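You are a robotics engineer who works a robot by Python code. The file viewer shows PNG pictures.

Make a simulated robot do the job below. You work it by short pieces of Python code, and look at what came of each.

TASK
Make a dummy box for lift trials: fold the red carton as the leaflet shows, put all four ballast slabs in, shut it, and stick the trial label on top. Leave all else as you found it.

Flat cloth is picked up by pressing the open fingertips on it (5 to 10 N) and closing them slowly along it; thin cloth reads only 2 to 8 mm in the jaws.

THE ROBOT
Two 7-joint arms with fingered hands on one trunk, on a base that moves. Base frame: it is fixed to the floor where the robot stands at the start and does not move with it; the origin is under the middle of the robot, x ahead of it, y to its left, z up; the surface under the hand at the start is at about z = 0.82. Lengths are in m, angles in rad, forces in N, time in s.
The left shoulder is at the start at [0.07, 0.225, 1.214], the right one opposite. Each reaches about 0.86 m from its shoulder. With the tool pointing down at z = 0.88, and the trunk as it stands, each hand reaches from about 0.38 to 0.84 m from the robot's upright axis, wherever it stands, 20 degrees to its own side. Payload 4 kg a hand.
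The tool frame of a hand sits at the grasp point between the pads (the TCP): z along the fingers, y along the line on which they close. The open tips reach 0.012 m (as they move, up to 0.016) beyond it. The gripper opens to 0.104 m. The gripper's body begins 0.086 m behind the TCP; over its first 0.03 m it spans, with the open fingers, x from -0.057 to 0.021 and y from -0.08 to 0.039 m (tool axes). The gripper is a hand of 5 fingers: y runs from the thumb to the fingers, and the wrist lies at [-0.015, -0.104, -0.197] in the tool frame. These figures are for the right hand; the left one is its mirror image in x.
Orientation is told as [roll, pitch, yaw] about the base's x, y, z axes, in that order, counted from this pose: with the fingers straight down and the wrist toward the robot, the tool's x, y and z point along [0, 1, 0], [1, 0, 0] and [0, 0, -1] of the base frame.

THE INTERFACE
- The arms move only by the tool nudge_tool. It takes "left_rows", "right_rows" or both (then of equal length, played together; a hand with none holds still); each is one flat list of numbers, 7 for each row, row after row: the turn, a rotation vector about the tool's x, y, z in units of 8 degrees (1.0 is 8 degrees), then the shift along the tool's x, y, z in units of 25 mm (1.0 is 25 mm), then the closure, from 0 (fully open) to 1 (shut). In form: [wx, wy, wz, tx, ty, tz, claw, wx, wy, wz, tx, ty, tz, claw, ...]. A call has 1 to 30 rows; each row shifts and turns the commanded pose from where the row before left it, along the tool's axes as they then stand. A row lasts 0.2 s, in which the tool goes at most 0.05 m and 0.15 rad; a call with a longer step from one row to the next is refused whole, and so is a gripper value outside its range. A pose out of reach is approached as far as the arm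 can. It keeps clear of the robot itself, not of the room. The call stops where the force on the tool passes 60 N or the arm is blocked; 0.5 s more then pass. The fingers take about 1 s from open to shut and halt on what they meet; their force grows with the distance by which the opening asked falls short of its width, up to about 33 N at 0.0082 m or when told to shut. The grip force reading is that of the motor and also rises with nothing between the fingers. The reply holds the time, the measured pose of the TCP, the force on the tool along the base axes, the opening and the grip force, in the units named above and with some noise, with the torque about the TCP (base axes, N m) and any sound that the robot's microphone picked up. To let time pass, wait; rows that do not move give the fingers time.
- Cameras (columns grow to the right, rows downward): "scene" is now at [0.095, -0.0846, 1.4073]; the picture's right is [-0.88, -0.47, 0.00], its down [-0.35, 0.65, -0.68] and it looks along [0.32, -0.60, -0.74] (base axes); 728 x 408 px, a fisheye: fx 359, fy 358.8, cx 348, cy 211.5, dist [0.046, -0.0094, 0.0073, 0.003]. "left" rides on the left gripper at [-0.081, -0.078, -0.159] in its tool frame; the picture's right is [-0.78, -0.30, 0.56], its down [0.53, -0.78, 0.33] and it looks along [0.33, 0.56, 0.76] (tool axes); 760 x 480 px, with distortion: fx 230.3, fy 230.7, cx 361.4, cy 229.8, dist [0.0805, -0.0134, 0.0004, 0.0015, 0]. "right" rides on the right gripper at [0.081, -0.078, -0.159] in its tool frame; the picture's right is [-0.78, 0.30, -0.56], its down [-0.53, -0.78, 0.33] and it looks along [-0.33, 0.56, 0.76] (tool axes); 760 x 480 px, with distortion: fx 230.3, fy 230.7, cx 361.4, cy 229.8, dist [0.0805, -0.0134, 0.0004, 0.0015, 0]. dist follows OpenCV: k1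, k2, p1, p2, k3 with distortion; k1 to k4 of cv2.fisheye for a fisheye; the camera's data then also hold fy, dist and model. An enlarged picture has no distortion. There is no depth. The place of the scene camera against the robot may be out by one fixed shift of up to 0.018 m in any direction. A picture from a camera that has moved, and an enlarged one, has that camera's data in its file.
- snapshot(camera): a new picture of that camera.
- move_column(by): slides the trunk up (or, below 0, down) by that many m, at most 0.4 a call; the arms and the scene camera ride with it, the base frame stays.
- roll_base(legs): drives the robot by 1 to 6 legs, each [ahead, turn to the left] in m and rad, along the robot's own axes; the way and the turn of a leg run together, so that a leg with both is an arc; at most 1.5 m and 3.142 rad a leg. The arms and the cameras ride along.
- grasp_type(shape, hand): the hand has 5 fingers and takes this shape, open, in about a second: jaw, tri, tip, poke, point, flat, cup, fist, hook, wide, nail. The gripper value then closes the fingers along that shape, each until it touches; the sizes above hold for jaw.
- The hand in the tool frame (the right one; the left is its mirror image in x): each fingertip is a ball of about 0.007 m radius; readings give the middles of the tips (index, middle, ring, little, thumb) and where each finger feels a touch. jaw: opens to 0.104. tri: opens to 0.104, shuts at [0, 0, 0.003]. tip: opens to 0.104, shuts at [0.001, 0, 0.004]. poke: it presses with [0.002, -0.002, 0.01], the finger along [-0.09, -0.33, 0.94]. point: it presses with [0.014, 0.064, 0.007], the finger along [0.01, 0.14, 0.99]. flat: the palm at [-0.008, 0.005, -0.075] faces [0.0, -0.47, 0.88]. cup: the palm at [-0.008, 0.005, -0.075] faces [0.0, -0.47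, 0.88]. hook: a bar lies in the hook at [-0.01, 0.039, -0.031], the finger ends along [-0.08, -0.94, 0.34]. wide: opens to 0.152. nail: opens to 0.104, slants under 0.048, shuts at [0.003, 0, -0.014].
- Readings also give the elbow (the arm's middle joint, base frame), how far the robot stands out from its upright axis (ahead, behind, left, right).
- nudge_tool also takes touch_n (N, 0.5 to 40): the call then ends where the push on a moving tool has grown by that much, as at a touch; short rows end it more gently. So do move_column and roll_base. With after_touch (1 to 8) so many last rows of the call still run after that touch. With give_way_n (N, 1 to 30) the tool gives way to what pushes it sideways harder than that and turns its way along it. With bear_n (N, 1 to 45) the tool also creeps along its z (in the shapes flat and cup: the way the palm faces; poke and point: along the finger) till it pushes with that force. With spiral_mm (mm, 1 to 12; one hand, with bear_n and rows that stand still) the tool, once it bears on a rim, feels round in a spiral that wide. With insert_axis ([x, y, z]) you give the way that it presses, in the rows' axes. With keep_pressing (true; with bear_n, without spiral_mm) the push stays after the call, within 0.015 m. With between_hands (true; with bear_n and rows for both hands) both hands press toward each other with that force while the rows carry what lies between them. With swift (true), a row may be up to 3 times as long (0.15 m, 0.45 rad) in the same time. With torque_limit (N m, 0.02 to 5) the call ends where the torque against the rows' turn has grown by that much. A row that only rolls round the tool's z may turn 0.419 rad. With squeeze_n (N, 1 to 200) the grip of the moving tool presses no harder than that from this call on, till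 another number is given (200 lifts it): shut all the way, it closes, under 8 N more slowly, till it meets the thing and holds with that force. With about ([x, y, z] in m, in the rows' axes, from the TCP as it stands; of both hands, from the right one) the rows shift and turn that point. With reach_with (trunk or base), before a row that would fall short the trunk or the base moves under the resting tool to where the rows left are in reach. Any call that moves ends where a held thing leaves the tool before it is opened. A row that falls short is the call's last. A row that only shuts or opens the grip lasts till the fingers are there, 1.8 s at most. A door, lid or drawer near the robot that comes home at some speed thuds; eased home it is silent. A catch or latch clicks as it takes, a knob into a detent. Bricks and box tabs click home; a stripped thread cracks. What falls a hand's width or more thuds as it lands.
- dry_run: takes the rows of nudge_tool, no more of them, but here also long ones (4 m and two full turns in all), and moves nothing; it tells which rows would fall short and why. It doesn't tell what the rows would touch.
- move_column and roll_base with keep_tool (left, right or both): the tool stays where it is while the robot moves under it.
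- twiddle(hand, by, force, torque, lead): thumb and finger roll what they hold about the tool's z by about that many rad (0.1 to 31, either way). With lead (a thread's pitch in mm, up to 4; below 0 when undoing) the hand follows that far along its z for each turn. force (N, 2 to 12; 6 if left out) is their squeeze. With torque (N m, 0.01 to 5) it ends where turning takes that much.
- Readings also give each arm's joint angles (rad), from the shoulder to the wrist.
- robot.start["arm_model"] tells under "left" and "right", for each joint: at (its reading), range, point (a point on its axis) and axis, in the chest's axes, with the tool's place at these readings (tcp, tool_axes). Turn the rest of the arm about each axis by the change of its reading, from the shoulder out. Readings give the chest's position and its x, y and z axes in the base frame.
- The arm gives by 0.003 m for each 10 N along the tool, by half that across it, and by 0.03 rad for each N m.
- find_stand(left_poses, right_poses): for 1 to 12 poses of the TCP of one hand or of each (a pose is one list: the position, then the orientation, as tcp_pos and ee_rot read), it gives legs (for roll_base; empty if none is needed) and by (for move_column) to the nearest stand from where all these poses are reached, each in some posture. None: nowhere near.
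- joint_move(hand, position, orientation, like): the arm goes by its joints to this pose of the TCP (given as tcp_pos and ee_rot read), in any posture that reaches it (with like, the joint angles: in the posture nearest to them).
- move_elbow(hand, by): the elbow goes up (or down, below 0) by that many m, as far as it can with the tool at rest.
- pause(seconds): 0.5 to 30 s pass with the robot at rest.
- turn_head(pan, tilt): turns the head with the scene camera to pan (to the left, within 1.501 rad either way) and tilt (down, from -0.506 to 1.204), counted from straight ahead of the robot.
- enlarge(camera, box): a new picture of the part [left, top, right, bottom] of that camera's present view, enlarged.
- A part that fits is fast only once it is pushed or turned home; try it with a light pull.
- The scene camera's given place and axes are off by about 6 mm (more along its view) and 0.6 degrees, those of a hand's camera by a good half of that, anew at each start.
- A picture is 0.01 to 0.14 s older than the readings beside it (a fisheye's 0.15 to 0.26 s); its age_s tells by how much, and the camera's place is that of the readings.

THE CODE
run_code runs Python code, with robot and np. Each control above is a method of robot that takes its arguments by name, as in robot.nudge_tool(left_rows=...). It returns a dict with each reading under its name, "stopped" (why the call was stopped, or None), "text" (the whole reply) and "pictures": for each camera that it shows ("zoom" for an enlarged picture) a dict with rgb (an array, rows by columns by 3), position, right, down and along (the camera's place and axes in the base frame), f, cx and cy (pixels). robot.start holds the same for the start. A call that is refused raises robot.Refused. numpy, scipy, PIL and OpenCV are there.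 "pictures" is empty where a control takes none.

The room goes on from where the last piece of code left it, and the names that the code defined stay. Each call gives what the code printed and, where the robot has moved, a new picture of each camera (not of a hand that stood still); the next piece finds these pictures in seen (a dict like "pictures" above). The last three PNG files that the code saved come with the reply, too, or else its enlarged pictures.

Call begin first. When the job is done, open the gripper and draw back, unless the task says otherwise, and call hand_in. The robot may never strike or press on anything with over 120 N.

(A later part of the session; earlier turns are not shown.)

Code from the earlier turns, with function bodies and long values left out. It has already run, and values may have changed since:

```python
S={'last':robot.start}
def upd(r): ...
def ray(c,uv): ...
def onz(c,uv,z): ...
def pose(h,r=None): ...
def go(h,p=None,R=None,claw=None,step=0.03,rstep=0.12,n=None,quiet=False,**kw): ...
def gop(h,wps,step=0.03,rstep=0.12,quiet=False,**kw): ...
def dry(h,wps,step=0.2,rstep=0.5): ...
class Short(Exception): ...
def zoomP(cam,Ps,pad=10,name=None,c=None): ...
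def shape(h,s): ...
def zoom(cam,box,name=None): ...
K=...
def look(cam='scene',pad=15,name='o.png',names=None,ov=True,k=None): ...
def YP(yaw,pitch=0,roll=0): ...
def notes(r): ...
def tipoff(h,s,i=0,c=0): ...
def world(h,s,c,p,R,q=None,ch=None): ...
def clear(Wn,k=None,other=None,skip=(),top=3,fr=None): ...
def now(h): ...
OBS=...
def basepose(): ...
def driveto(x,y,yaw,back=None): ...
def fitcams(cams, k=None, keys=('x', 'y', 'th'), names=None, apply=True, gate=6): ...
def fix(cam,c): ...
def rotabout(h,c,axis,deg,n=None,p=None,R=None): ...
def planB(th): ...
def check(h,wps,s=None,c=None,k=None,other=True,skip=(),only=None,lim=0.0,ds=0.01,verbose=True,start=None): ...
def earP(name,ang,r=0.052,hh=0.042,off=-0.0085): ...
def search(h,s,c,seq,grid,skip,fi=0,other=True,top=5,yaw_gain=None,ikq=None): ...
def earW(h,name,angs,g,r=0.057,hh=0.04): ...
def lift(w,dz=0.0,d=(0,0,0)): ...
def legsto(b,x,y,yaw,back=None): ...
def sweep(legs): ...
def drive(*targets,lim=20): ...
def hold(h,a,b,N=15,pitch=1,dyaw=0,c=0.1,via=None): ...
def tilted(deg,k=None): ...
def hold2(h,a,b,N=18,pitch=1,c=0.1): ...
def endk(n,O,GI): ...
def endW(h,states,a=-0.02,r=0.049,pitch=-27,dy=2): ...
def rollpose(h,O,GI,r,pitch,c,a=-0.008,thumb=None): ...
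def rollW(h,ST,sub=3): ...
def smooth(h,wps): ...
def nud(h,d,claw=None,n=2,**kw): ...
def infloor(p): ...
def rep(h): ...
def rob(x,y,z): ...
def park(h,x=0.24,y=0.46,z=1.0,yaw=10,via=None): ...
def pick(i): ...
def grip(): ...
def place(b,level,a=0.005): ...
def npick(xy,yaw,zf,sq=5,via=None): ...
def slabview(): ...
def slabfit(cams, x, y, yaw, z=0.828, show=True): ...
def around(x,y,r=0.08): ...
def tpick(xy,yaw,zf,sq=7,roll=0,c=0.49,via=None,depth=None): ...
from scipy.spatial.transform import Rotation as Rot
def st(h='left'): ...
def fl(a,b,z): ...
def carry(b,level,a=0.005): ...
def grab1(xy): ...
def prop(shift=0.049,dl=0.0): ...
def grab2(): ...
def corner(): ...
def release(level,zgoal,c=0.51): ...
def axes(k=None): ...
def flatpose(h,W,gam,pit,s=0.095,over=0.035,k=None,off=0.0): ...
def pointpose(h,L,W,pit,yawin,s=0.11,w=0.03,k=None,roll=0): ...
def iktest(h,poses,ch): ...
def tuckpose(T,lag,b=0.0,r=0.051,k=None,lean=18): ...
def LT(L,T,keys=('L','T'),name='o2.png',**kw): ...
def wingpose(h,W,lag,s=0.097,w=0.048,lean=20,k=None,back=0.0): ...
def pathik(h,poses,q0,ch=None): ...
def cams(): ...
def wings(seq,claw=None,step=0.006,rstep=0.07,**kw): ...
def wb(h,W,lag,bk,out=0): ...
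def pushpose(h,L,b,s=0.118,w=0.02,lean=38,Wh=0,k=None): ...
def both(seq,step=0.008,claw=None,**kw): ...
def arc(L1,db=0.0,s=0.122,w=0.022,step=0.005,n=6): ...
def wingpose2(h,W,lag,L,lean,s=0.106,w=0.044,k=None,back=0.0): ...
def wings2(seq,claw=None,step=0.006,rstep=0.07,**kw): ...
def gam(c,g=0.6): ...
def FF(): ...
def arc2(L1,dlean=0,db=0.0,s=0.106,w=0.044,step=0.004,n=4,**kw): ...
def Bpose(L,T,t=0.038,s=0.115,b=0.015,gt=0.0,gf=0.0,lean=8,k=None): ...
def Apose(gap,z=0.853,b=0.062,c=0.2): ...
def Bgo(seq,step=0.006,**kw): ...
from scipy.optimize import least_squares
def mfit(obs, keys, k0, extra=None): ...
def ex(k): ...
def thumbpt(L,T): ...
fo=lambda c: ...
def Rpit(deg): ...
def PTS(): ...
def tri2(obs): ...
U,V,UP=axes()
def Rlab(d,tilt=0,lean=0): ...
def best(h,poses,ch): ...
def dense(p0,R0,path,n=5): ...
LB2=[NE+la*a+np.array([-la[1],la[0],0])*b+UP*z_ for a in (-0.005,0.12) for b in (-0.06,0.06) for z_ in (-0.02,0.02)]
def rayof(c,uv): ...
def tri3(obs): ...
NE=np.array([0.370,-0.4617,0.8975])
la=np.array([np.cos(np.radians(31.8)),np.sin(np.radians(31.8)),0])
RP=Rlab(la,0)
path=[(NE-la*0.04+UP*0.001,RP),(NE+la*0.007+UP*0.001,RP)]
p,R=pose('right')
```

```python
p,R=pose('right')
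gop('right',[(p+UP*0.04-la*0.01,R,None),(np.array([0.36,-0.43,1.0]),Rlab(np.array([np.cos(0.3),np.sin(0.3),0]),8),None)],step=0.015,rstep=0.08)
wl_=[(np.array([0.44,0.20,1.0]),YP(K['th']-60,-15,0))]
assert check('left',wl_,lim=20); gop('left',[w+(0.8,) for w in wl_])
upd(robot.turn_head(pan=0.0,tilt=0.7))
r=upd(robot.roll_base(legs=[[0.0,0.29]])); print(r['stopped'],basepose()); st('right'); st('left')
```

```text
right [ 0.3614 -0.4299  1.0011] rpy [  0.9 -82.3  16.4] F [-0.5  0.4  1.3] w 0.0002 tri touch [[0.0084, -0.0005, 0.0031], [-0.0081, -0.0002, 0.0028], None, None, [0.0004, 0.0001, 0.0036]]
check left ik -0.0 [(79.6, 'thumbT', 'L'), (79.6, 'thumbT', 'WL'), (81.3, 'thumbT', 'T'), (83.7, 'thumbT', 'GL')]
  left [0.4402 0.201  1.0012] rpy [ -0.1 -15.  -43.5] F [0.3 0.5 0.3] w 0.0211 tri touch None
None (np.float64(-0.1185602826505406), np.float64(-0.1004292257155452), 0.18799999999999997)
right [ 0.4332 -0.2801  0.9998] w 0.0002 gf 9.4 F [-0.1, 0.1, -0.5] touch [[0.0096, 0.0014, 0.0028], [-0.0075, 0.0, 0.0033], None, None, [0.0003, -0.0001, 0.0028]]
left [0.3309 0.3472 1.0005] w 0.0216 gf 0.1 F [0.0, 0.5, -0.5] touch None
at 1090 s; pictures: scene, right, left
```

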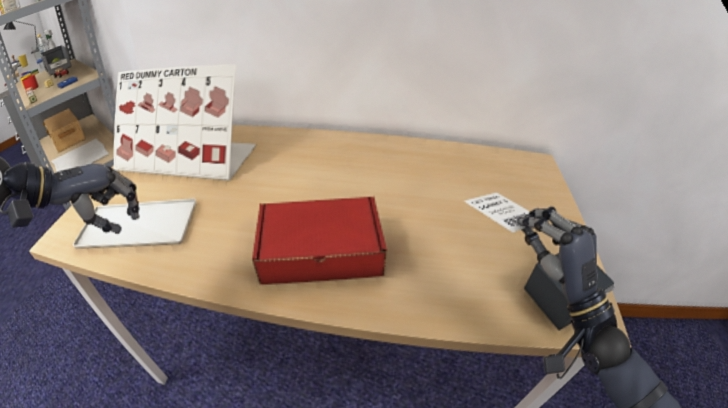

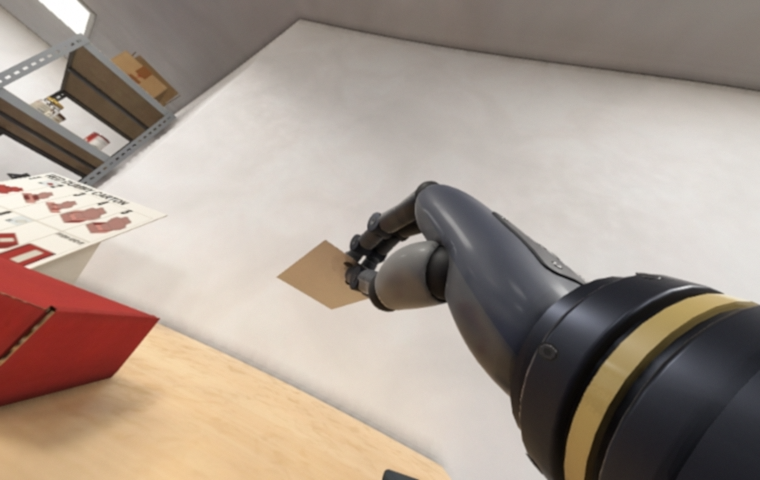

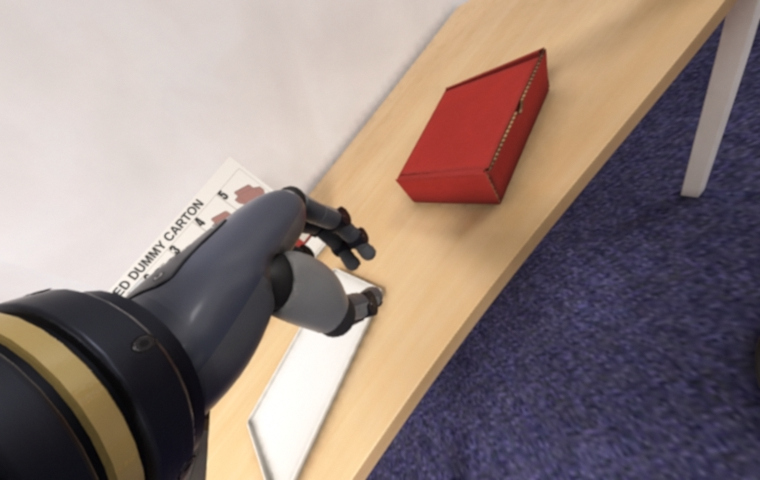

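```python
K.update(B=88.5,F=87,L=91,T=86)
fitcams([zoomP('left',PTS()),zoomP('scene',PTS())],keys=('x','y','th'))
U,V,UP=axes()
look('scene',name='o1.png')
RPl=Rlab(U,14)
path=[(fl(-0.06,-0.18,0.99),Rlab(U,10)),(fl(-0.05,-0.0195,0.965),RPl)]
print(check('right',path,s='tri',c=1.0,lim=10)); dry('right',path+[(fl(-0.05,-0.0195,0.92),RPl)])
for tilt in (12,16,20):
    for zz in (0.915,0.92,0.925):
        print(tilt,zz,clear(world('right','tri',0.92,fl(-0.05,-0.0195,zz),Rlab(U,tilt)),K,top=3))
```

```text
{'x': 0.4936, 'y': 0.069, 'th': 16.329} med 0.45
check right ik -0.0 [(43.8, 'wrist', 'printer'), (44.5, 'wrist', 'label'), (49.2, 'thumb', 'F'), (49.2, 'thumb', 'L')]
True
every row is in reach
right fingertips at the last pose, as now bent (base frame): [[0.552, -0.081, 0.925], [0.549, -0.096, 0.924], [0.479, -0.105, 0.932], [0.472, -0.116, 0.931], [0.546, -0.088, 0.915]]
12 0.915 [(-4.8, 'thumb', 'L'), (-4.8, 'thumb', 'T'), (-4.2, 'thumb', 'F')]
12 0.92 [(0.1, 'thumb', 'L'), (0.1, 'thumb', 'T'), (0.6, 'thumb', 'F')]
12 0.925 [(5.1, 'thumb', 'L'), (5.1, 'thumb', 'T'), (5.5, 'thumb', 'F')]
16 0.915 [(-3.1, 'thumb', 'L'), (-3.1, 'thumb', 'T'), (-2.5, 'thumb', 'F')]
16 0.92 [(1.8, 'thumb', 'L'), (1.8, 'thumb', 'T'), (2.5, 'thumb', 'F')]
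16 0.925 [(6.8, 'thumb', 'L'), (6.8, 'thumb', 'T'), (7.5, 'thumb', 'F')]
20 0.915 [(-1.3, 'thumb', 'L'), (-1.3, 'thumb', 'T'), (-0.5, 'thumb', 'F')]
20 0.92 [(3.6, 'thumb', 'L'), (3.6, 'thumb', 'T'), (4.5, 'thumb', 'F')]
20 0.925 [(8.5, 'thumb', 'L'), (8.5, 'thumb', 'T'), (9.5, 'thumb', 'F')]
at 1090 s; pictures: scene, o1.png
```

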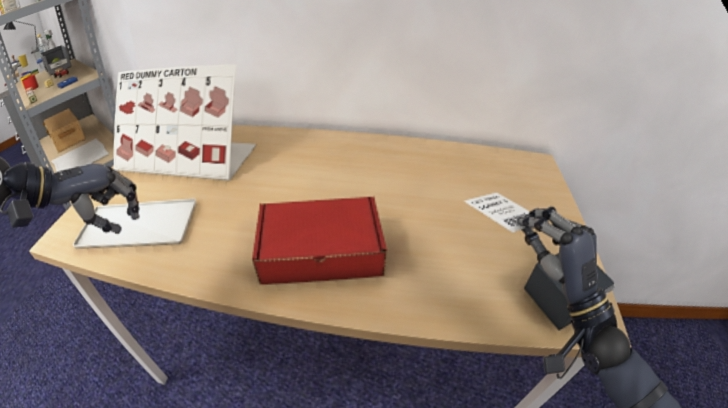

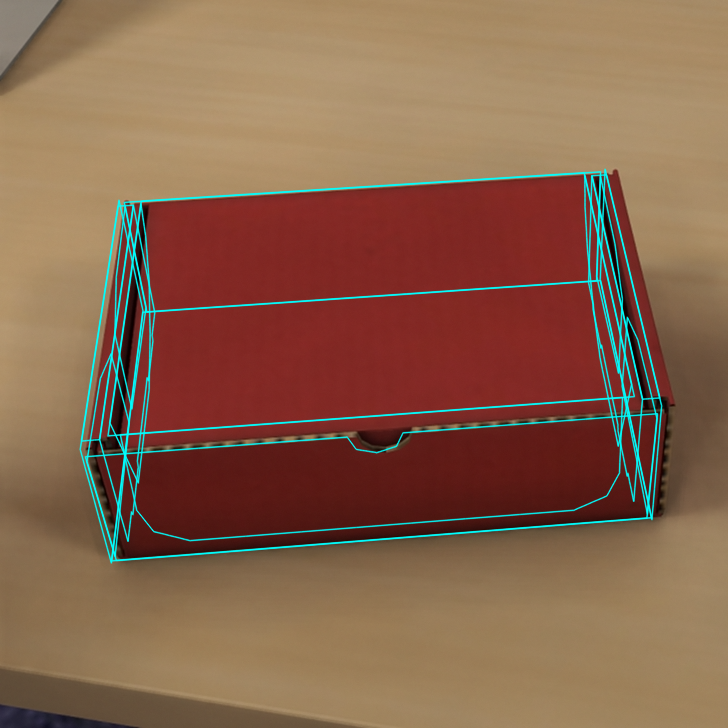

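```python
gop('right',[x+(None,) for x in path],step=0.018,rstep=0.08)
shape('left','point')
RLp=YP(K['th']-70,-25,0)
off=tipoff('left','point',0,0)
wl_=[(fl(0.03,0.13,0.98)-RLp@off,RLp)]
assert check('left',wl_,s='point',c=0,lim=20)
gop('left',[w+(0.0,) for w in wl_])
BX=[fl(a,b,z_) for a in (-0.09,0.09) for b in (-0.125,0.125) for z_ in (0.88,0.97)]
zS=zoomP('scene',BX,name='z1.png'); zL=zoomP('left',BX,name='z2.png'); zR=zoom('right',[230,200,420,370],name='z3.png')
```

```text
right [0.453  0.0368 0.965 ] rpy [ -0.1 -76.1  16.5] F [ 0.2  0.5 -0.3] w 0.0002 tri touch [[0.0089, 0.0011, 0.0027], [-0.0087, 0.0001, 0.0034], None, None, [-0.0001, 0.001, 0.0033]]
check left ik -0.0 [(81.5, 'indexT', 'GL'), (81.5, 'indexT', 'OL'), (83.0, 'indexT', 'IL'), (85.3, 'indexT', 'L')]
  left [0.4646 0.2582 0.9516] rpy [  0.2 -25.3 -53.7] F [0.3 0.7 1.1] w 0.0 point touch None
at 1100 s; pictures: scene, right, left, z1.png, z2.png, z3.png
```

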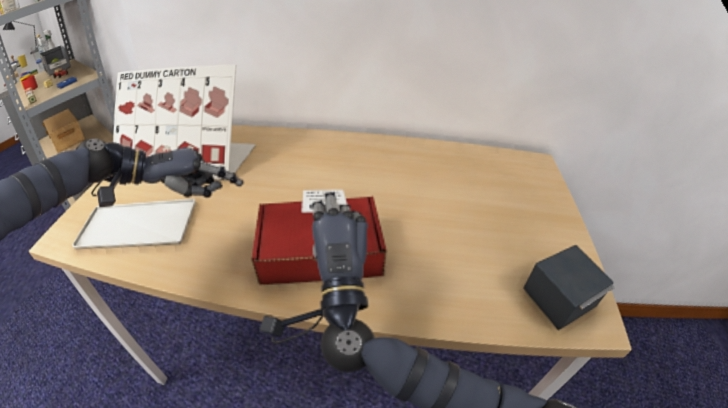

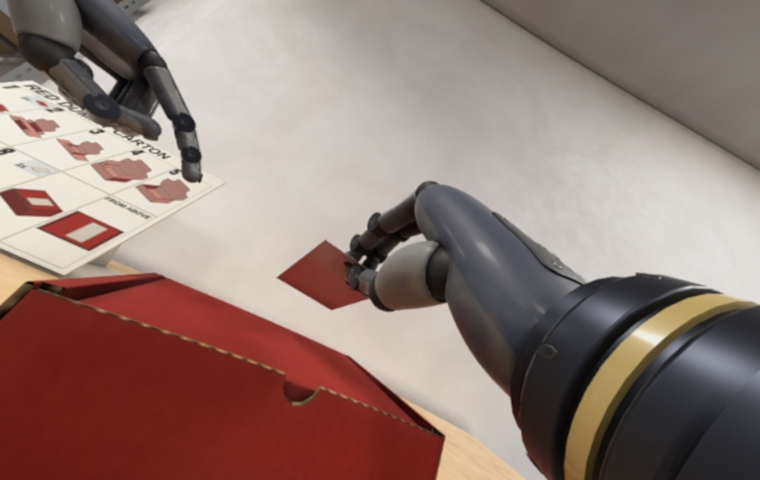

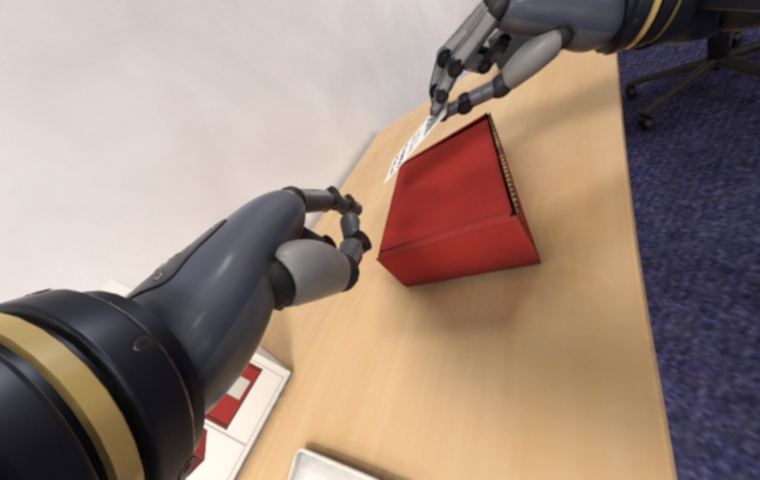

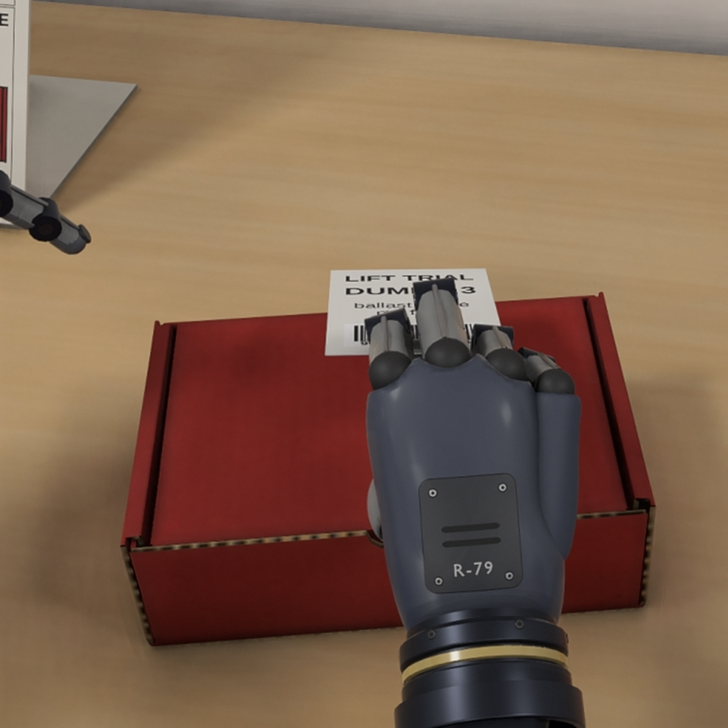

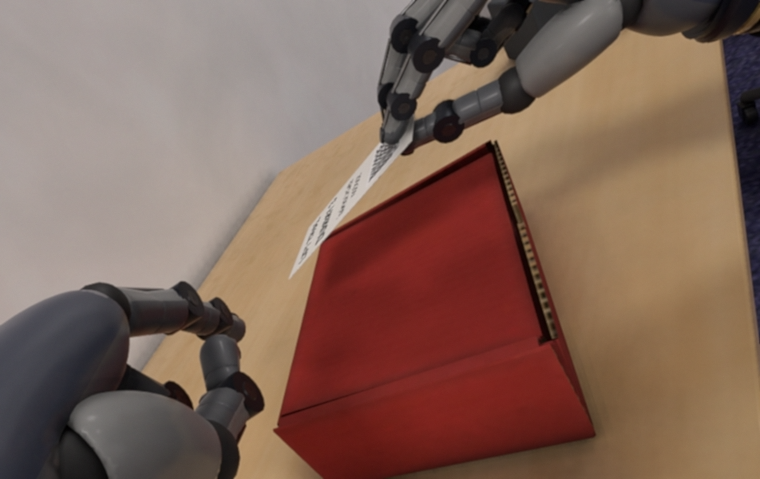

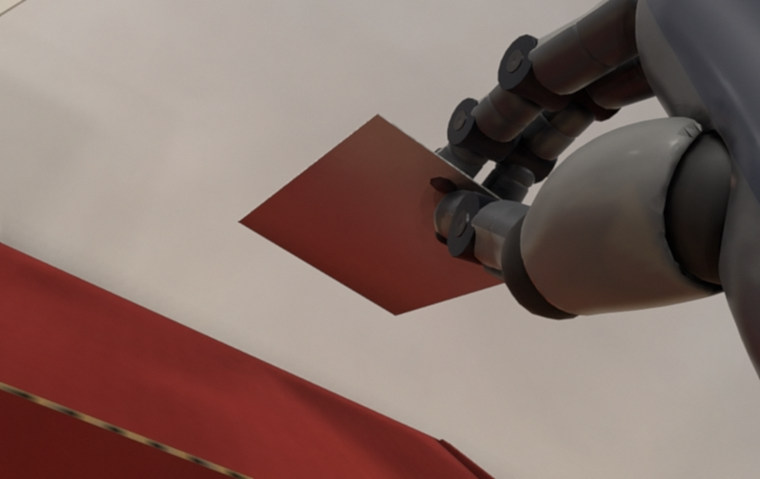

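```python
LW,LH=0.0755,0.114
LCO={'FL':(LH/2,LW/2),'FR':(LH/2,-LW/2),'NL':(-LH/2,LW/2),'NR':(-LH/2,-LW/2)}
def labfit(obs,p0,R0):
    def res(x):
        R=Rot.from_rotvec(x[3:]).as_matrix()@R0; r=[]
        for c,n_,uv in obs:
            P=p0+x[:3]+R@np.array([*LCO[n_],0]); d=np.array(ray(c,uv)); d/=np.linalg.norm(d); e=P-np.array(c['position']); r+=list((e-d*(e@d))*1000)
        return np.array(r)
    s=least_squares(res,np.zeros(6)); R=Rot.from_rotvec(s.x[3:]).as_matrix()@R0
    print('res',np.linalg.norm(s.fun.reshape(-1,3),axis=1).round(1)); return p0+s.x[:3],R
obs=[(zS,'FL',(330,269)),(zL,'FL',(289,279)),(zR,'FL',(239,222)),(zS,'FR',(485,267)),(zR,'FR',(395,316)),(zS,'NL',(325,355)),(zL,'NL',(413,139)),(zR,'NL',(378,114))]
pc,Rc=labfit(obs,fl(0,-0.02,0.95),np.column_stack([U,V,UP]))
print({n_:infloor(pc+Rc@np.array([*v,0])) for n_,v in LCO.items()})
print('yaw,pitch,roll rel box',Rot.from_matrix(np.column_stack([U,V,UP]).T@Rc).as_euler('ZYX',degrees=True))
p,R=pose('right'); print('in tool',{n_:R.T@(pc+Rc@np.array([*v,0])-p) for n_,v in LCO.items()})
for n_,a,b in [('lid BL',(172,325),(281,414)),('lid BR',(583,298),(330,237)),('wall FL',(124,545),(557,339)),('wall FR',(655,506),(493,141))]:
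    x,e=tri3([(zS,a),(zL,b)]); print(n_,infloor(x),e,infloor(np.append(onz(zS,a,0.891)[:2],0.891)),infloor(np.append(onz(zL,b,0.891)[:2],0.891)))
```

```text
res [0.2 1.7 1.9 0.8 0.8 1.  1.7 1.1]
{'FL': array([0.0531, 0.0199, 0.1141]), 'FR': array([ 0.0521, -0.0555,  0.1111]), 'NL': array([-0.055 ,  0.02  ,  0.1501]), 'NR': array([-0.0561, -0.0554,  0.1471])}
yaw,pitch,roll rel box [-0.0492 18.4     2.426 ]
in tool {'FL': array([ 0.0393, -0.0046,  0.1055]), 'FR': array([-0.0361, -0.0079,  0.1052]), 'NL': array([ 0.0395,  0.0042, -0.0081]), 'NR': array([-0.0359,  0.0009, -0.0085])}
lid BL [0.0709 0.1039 0.0721] [np.float64(0.3), np.float64(0.3)] [0.073  0.1044 0.07  ] [0.0735 0.1013 0.07  ]
lid BR [ 0.0665 -0.1071  0.0722] [np.float64(2.7), np.float64(2.7)] [ 0.0736 -0.1083  0.07  ] [ 0.065  -0.1072  0.07  ]
wall FL [-0.0797  0.1119  0.0716] [np.float64(0.7), np.float64(0.7)] [-0.0773  0.1121  0.07  ] [-0.08    0.1109  0.07  ]
wall FR [-0.077  -0.1191  0.0678] [np.float64(0.9), np.float64(0.9)] [-0.0777 -0.119   0.07  ] [-0.078  -0.1121  0.07  ]
at 1100 s; pictures: none, as the robot has not moved
```

```python
p,R=pose('right')
Qr=Rot.from_rotvec(-U*np.radians(2.4)).as_matrix()
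ptgt=p+U*0.0045-V*0.0045-UP*0.037
go('right',ptgt,Qr@R,step=0.008)
BX=[fl(a,b,z_) for a in (-0.09,0.09) for b in (-0.125,0.125) for z_ in (0.88,0.93)]
zS=zoomP('scene',BX,name='z1.png'); zL=zoomP('left',[fl(a,b,z_) for a in (-0.08,0.08) for b in (-0.06,0.03) for z_ in (0.88,0.93)],name='z2.png'); zR=zoom('right',[230,200,420,370],name='z3.png')
```

```text
right [0.4581 0.0339 0.9273] rpy [ -9.3 -75.7  25.5] F [-0.3 -0.1  0.7] w 0.0002 tri touch [[0.0091, 0.0011, 0.0026], [-0.0091, 0.0001, 0.0031], None, None, [-0.0002, -0.0006, 0.003]]
at 1102 s; pictures: scene, right, z1.png, z2.png, z3.png
```

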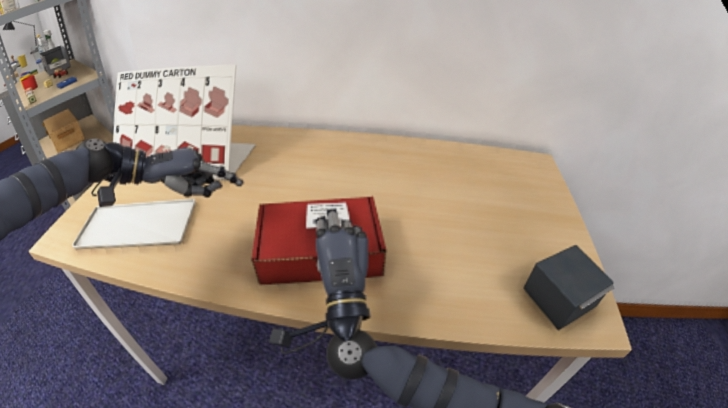

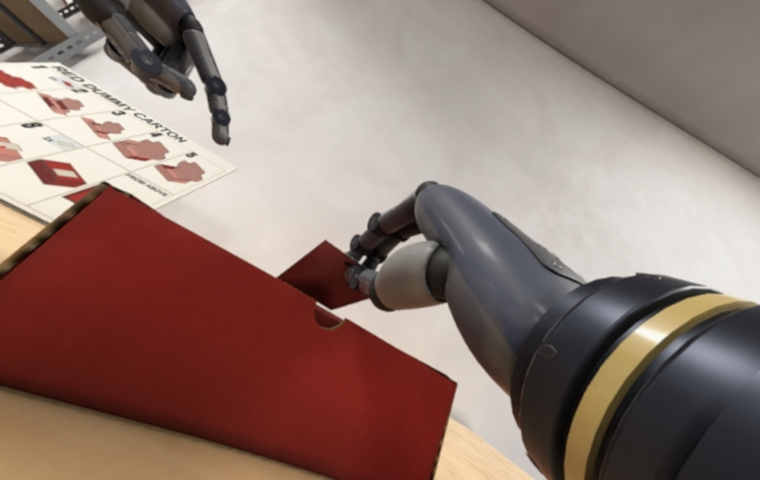

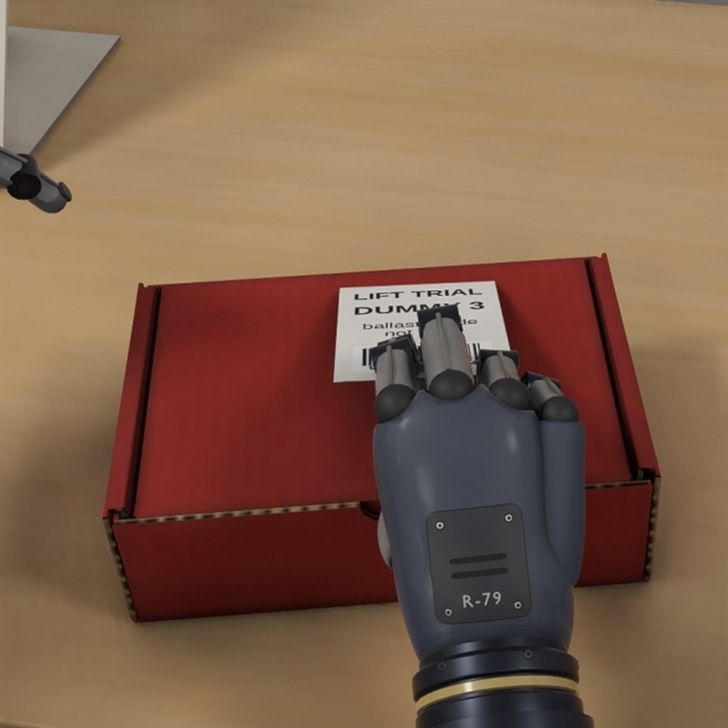

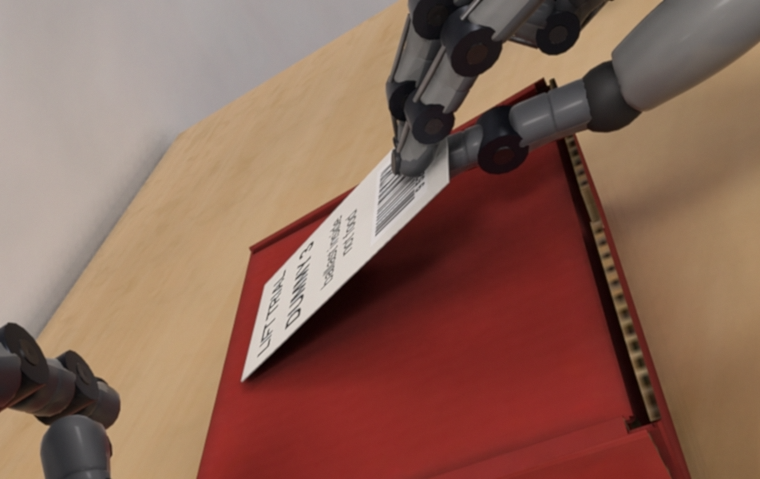

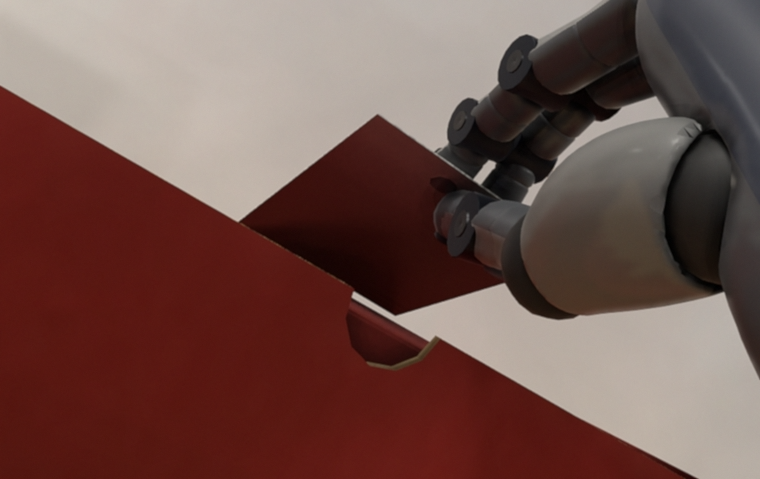

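```python
obs=[(zS,'FL',(340,288)),(zL,'FL',(241,381)),(zR,'FL',(239,222)),(zS,'FR',(496,280.5)),(zL,'FR',(266,283)),(zR,'FR',(395,316)),(zS,'NL',(333,382)),(zL,'NL',(450,180)),(zR,'NL',(378,114))]
pc,Rc=labfit(obs,fl(0,-0.02,0.91),np.column_stack([U,V,UP]))
C={n_:pc+Rc@np.array([*v,0]) for n_,v in LCO.items()}
print({n_:infloor(v) for n_,v in C.items()})
print('yaw,pitch,roll rel box',Rot.from_matrix(np.column_stack([U,V,UP]).T@Rc).as_euler('ZYX',degrees=True))
f=lambda uv,z_: infloor(np.append(onz(zS,uv,z_)[:2],z_))
print('label far corners',f((340,288),C['FL'][2]),f((496,280.5),C['FR'][2]))
print('lid back',f((162,287),0.891),f((585,259),0.891),'front wall top outer',f((116,523),0.8902),f((655,487),0.8902),'ends',f((105,517),0.8925),f((661,476),0.8925),f((139,283),0.8925),f((606,254),0.8925))
```

```text
res [0.8 1.6 2.2 0.7 1.5 1.7 0.4 1.5 1.1]
{'FL': array([0.0577, 0.0142, 0.0754]), 'FR': array([ 0.0563, -0.0613,  0.0744]), 'NL': array([-0.0503,  0.0158,  0.1118]), 'NR': array([-0.0517, -0.0597,  0.1109])}
yaw,pitch,roll rel box [-0.8295 18.655   0.7665]
label far corners [0.0565 0.0142 0.0754] [ 0.0557 -0.0617  0.0744]
lid back [0.073  0.1017 0.07  ] [ 0.0737 -0.1083  0.07  ] front wall top outer [-0.0805  0.108   0.0692] [-0.083  -0.1159  0.0692] ends [-0.0788  0.1122  0.0715] [-0.0792 -0.119   0.0715] [0.0754 0.1128 0.0715] [ 0.0748 -0.119   0.0715]
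at 1102 s; pictures: none, as the robot has not moved
```

```python
p,R=pose('right')
Qz=Rot.from_rotvec(UP*np.radians(0.7)-U*np.radians(0.5)).as_matrix()
pn=pc+Qz@(p-pc)+V*0.001-U*0.0007-UP*0.0055
go('right',pn,Qz@R,n=4)
zL=zoomP('left',[fl(a,b,z_) for a in (-0.08,0.08) for b in (-0.06,0.03) for z_ in (0.88,0.93)],name='z2.png'); zR=zoom('right',[230,200,420,370],name='z3.png')
zS=zoomP('scene',BX,name='z1.png')
print(clear(now('right'),K,top=3))
```

```text
right [0.4575 0.0367 0.9231] rpy [-10.7 -75.6  27.2] F [ 0.8 -0.8  0.2] w 0.0002 tri touch [[0.0085, 0.0011, 0.003], [-0.0089, -0.0008, 0.0028], None, None, [-0.0002, 0.0, 0.0032]]
[(7.0, 'thumb', 'L'), (7.0, 'thumb', 'T'), (7.2, 'thumb', 'F')]
at 1103 s; pictures: scene, right, z2.png, z3.png, z1.png
```

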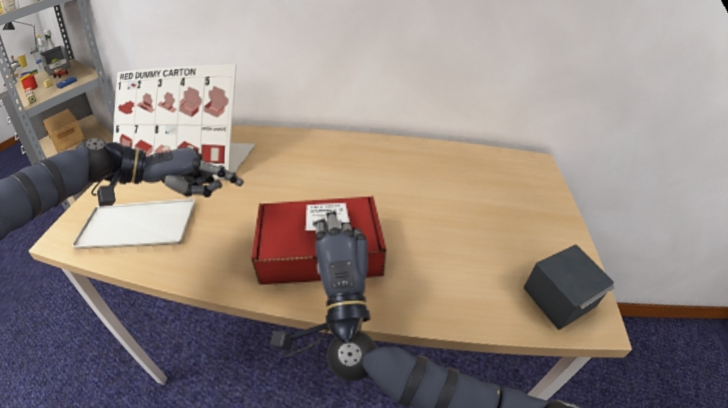

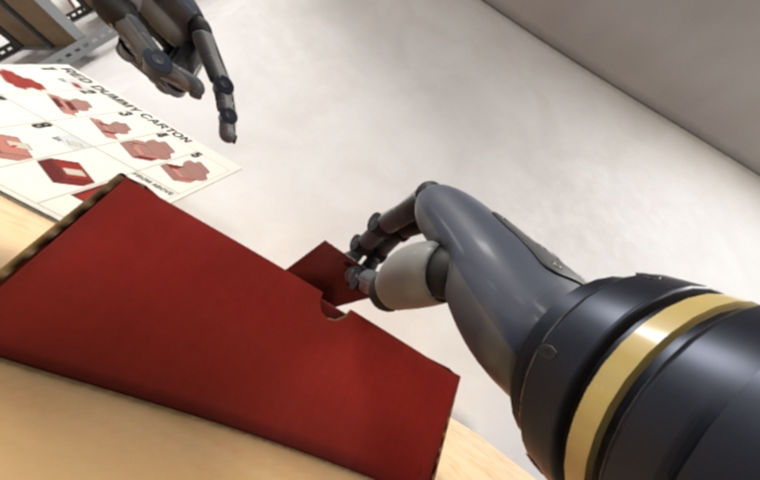

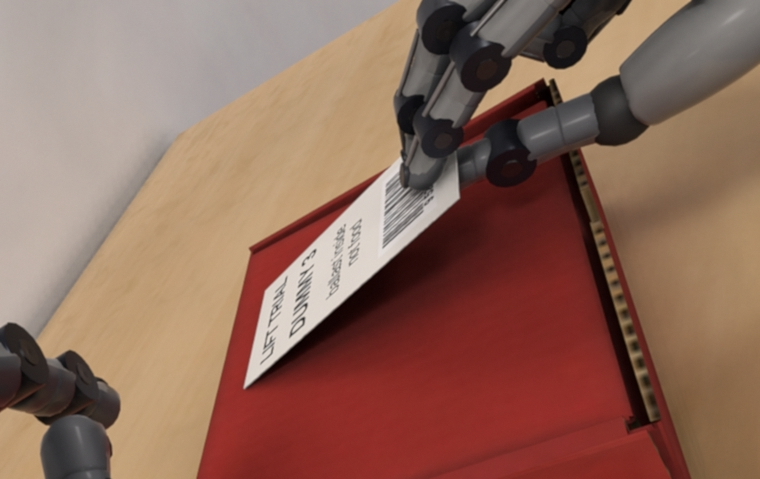

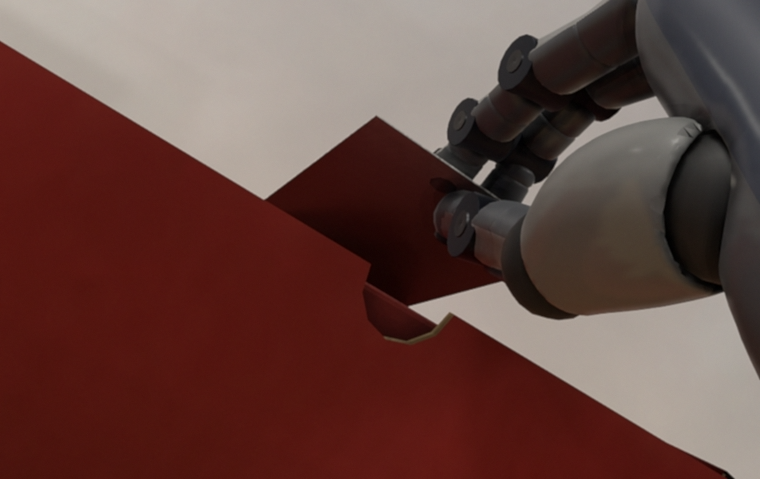

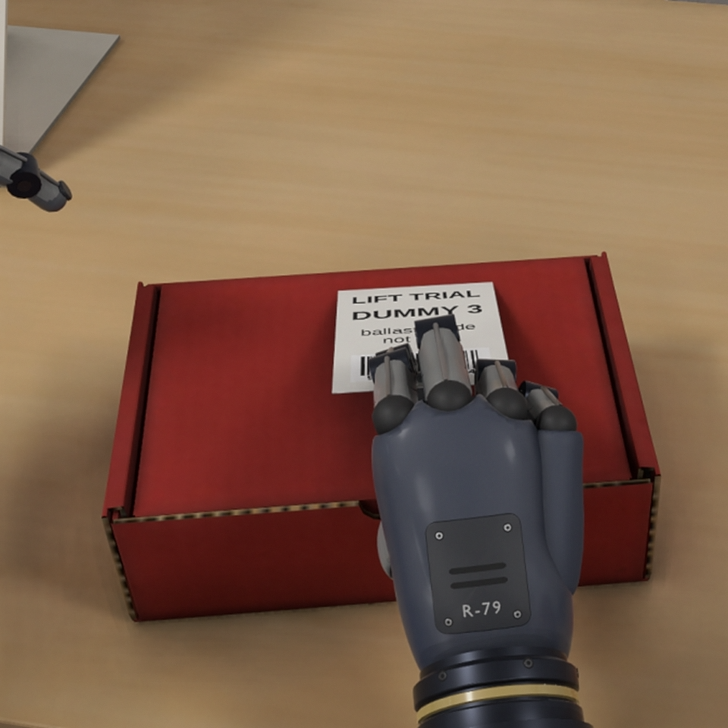

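```python
p,R=pose('right')
try: gop('right',[(p,R,c) for c in (0.98,0.96,0.94,0.92,0.92)],squeeze_n=200)
except Short: print('short')
notes(S['last'])
zL=zoomP('left',[fl(a,b,z_) for a in (-0.08,0.08) for b in (-0.06,0.03) for z_ in (0.88,0.93)],name='z2.png'); zR=zoom('right',[230,200,420,370],name='z3.png')
zS=zoomP('scene',BX,name='z1.png')
```

```text
right [0.4576 0.0365 0.9232] rpy [-10.7 -75.6  27.2] F [-0.2 -0.4  0.6] w 0.0101 tri touch None
at 1105 s; pictures: scene, right, z2.png, z3.png, z1.png
```

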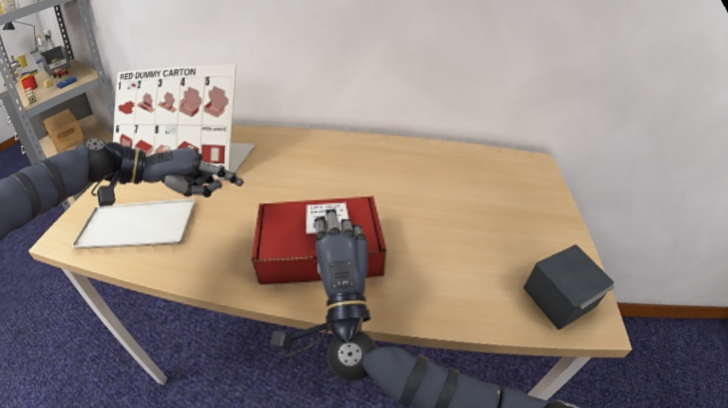

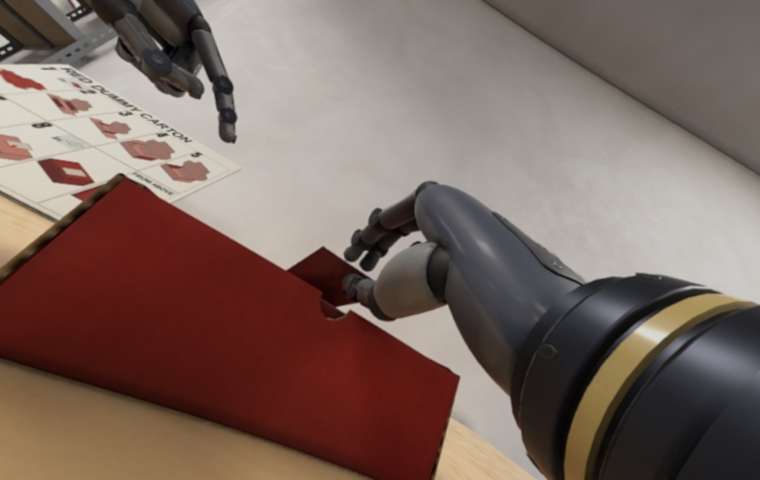

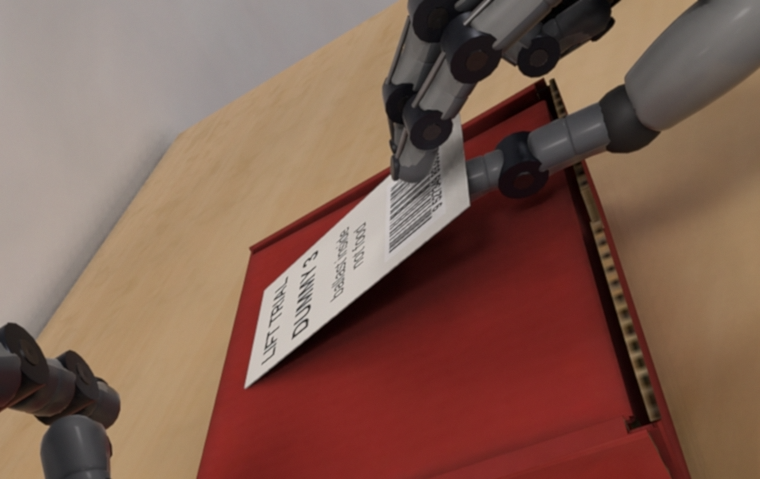

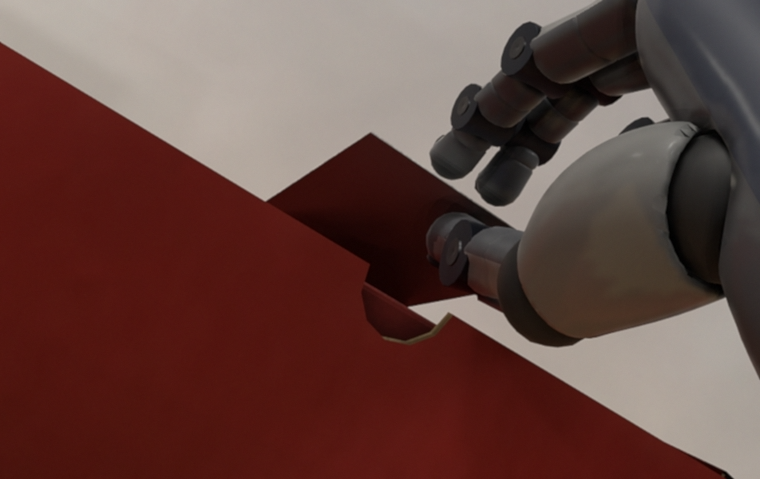

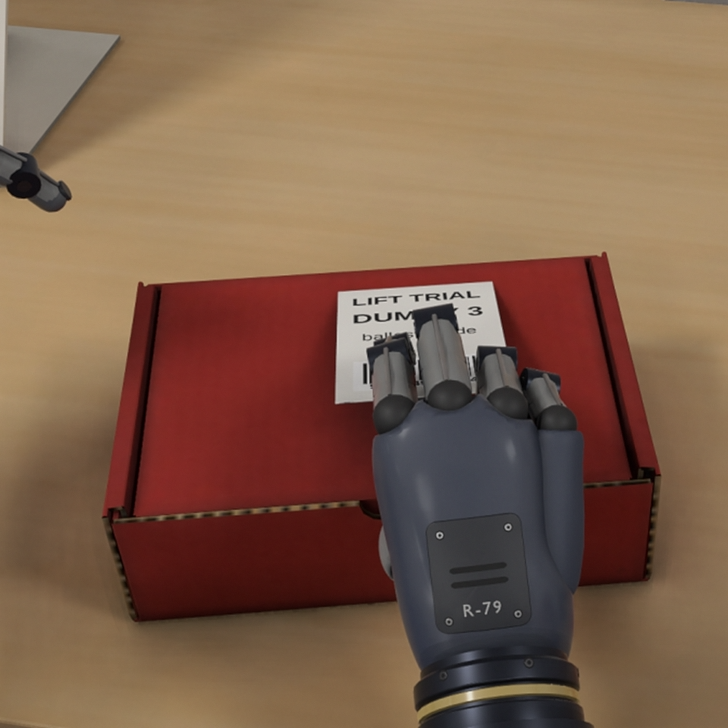

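```python
nud('right',-U*0.004,n=1)
zL=zoomP('left',[fl(a,b,z_) for a in (-0.08,0.08) for b in (-0.06,0.03) for z_ in (0.88,0.93)],name='z2.png')
zS=zoomP('scene',BX,name='z1.png'); st('right')
```

```text
right [0.4535 0.0344 0.9229] w 0.0102 gf 0.0 F [0.7, 0.2, -0.5] touch None
at 1105 s; pictures: scene, right, z2.png, z1.png
```

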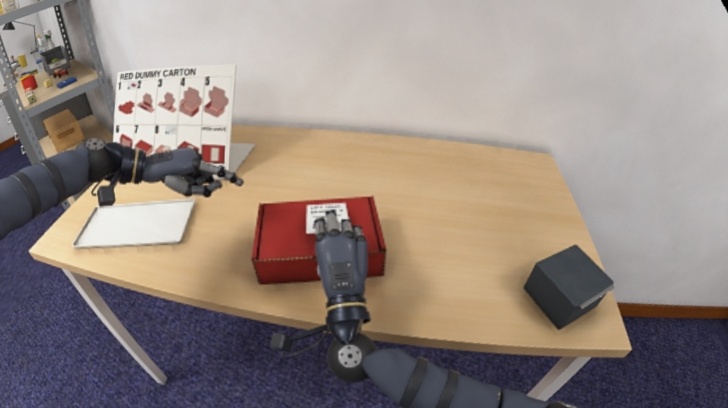

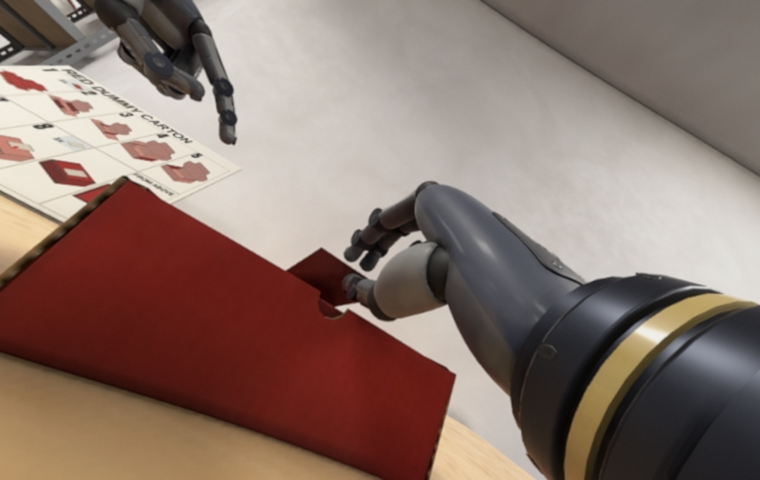

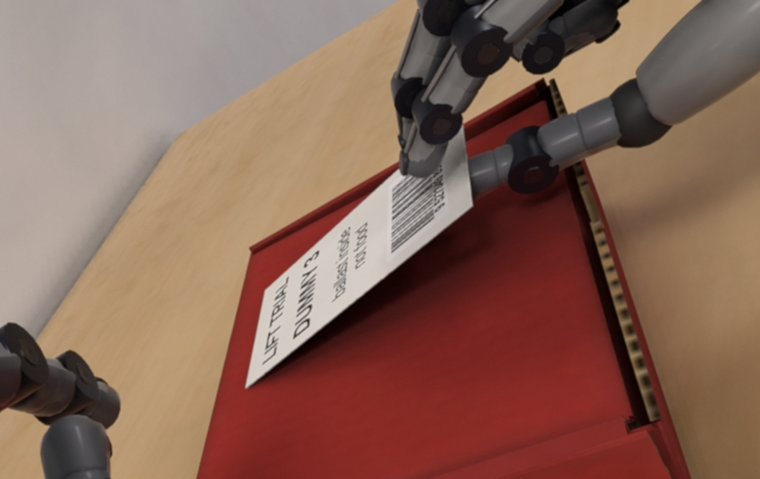

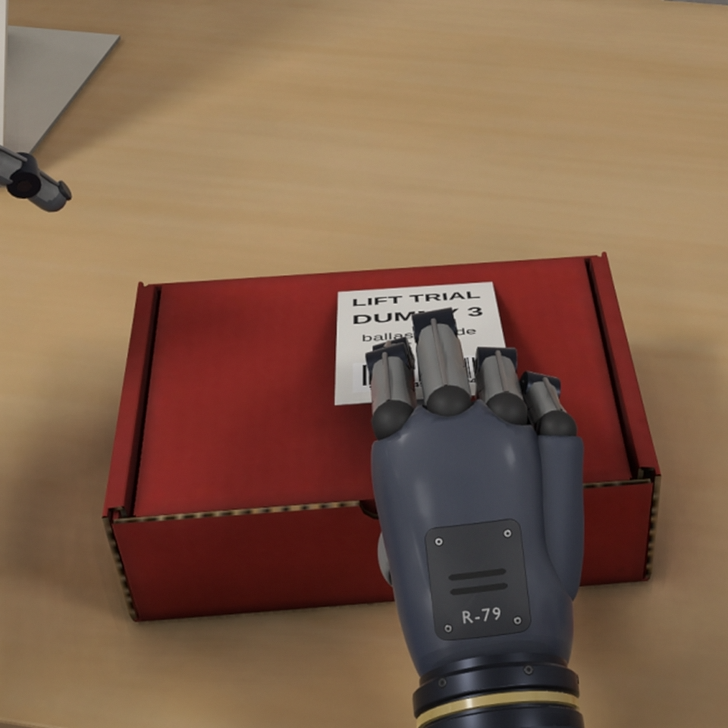

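```python
nud('right',-U*0.030,n=3); notes(S['last'])
nud('right',-U*0.02+UP*0.03,n=3)
zL=zoomP('left',[fl(a,b,z_) for a in (-0.08,0.08) for b in (-0.06,0.03) for z_ in (0.88,0.93)],name='z2.png')
p,R=pose('right')
gop('right',[(p-V*0.16+UP*0.03,R,0.8)],step=0.03)
zS=zoomP('scene',BX,name='z1.png')
```

```text
right [ 0.45   -0.1337  0.9828] rpy [-10.4 -75.7  27. ] F [ 0.3 -0.3 -0.5] w 0.0218 tri touch None
at 1109 s; pictures: scene, right, z2.png, z1.png
```

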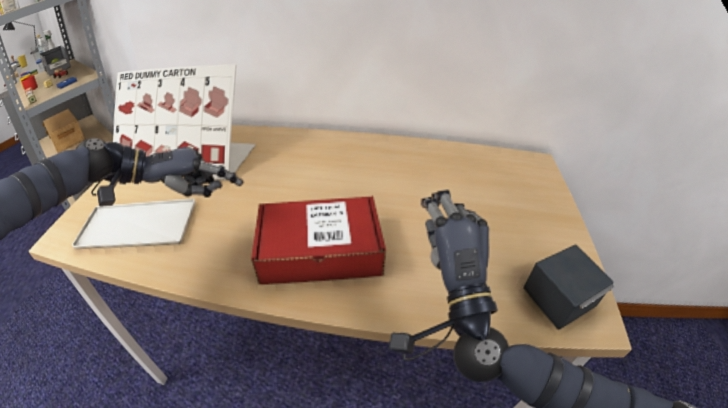

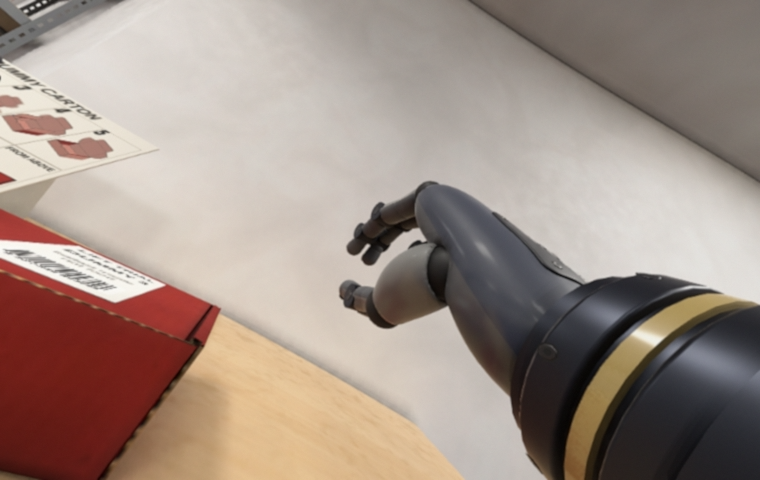

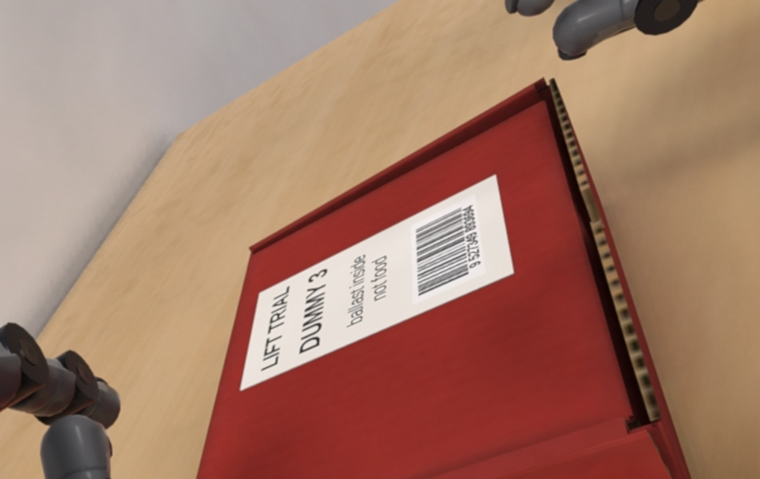

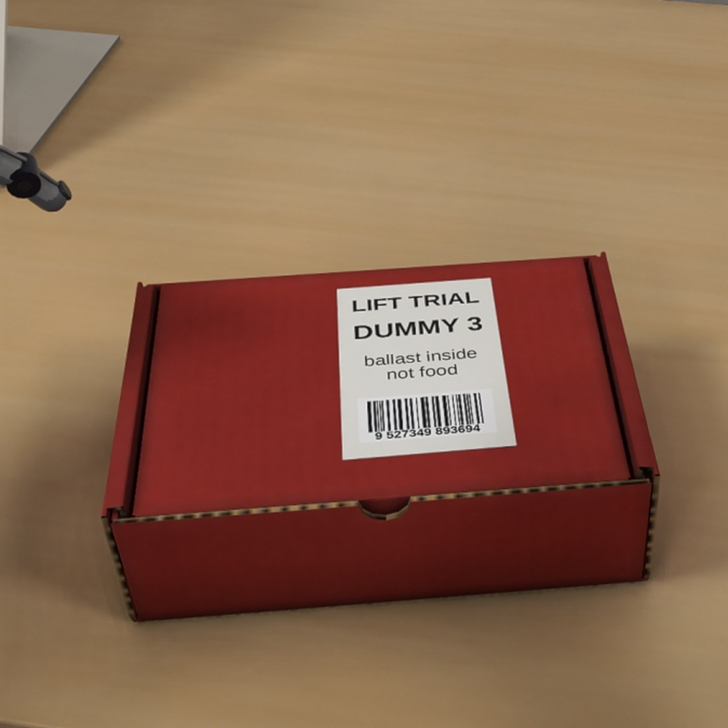

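```python
cS={'FL':(337,289),'FR':(491,278),'NL':(343,460),'NR':(516,445)}; cL_={'FL':(240,390),'FR':(259,293),'NL':(514,273),'NR':(496,175)}
Cn={}
for n_ in cS:
    x,e=tri3([(zS,cS[n_]),(zL,cL_[n_])]); Cn[n_]=x; print(n_,infloor(x),e)
f=lambda uv,z_: infloor(np.append(onz(zS,uv,z_)[:2],z_))
P={n_:f(cS[n_],0.8905 if n_[0]=='F' else 0.8875) for n_ in cS}; print(P)
cen=np.mean(list(P.values()),0); ax=(P['FL']+P['FR']-P['NL']-P['NR'])/2
print('centre rel box',cen[:2]-np.array([-0.002,-0.0032]),'yaw',np.degrees(np.arctan2(ax[1],ax[0])),np.linalg.norm(ax))
```

```text
FL [0.061  0.0156 0.0705] [np.float64(0.1), np.float64(0.1)]
FR [ 0.0623 -0.0601  0.0702] [np.float64(0.0), np.float64(0.0)]
NL [-0.052   0.0144  0.0667] [np.float64(0.0), np.float64(0.0)]
NR [-0.051  -0.0607  0.0668] [np.float64(0.2), np.float64(0.2)]
{'FL': array([0.0623, 0.0157, 0.0695]), 'FR': array([ 0.0631, -0.0602,  0.0695]), 'NL': array([-0.0519,  0.0144,  0.0665]), 'NR': array([-0.0504, -0.0608,  0.0665])}
centre rel box [ 0.0078 -0.0195] yaw 0.4785505174588573 0.11392233912416452
at 1109 s; pictures: none, as the robot has not moved
```

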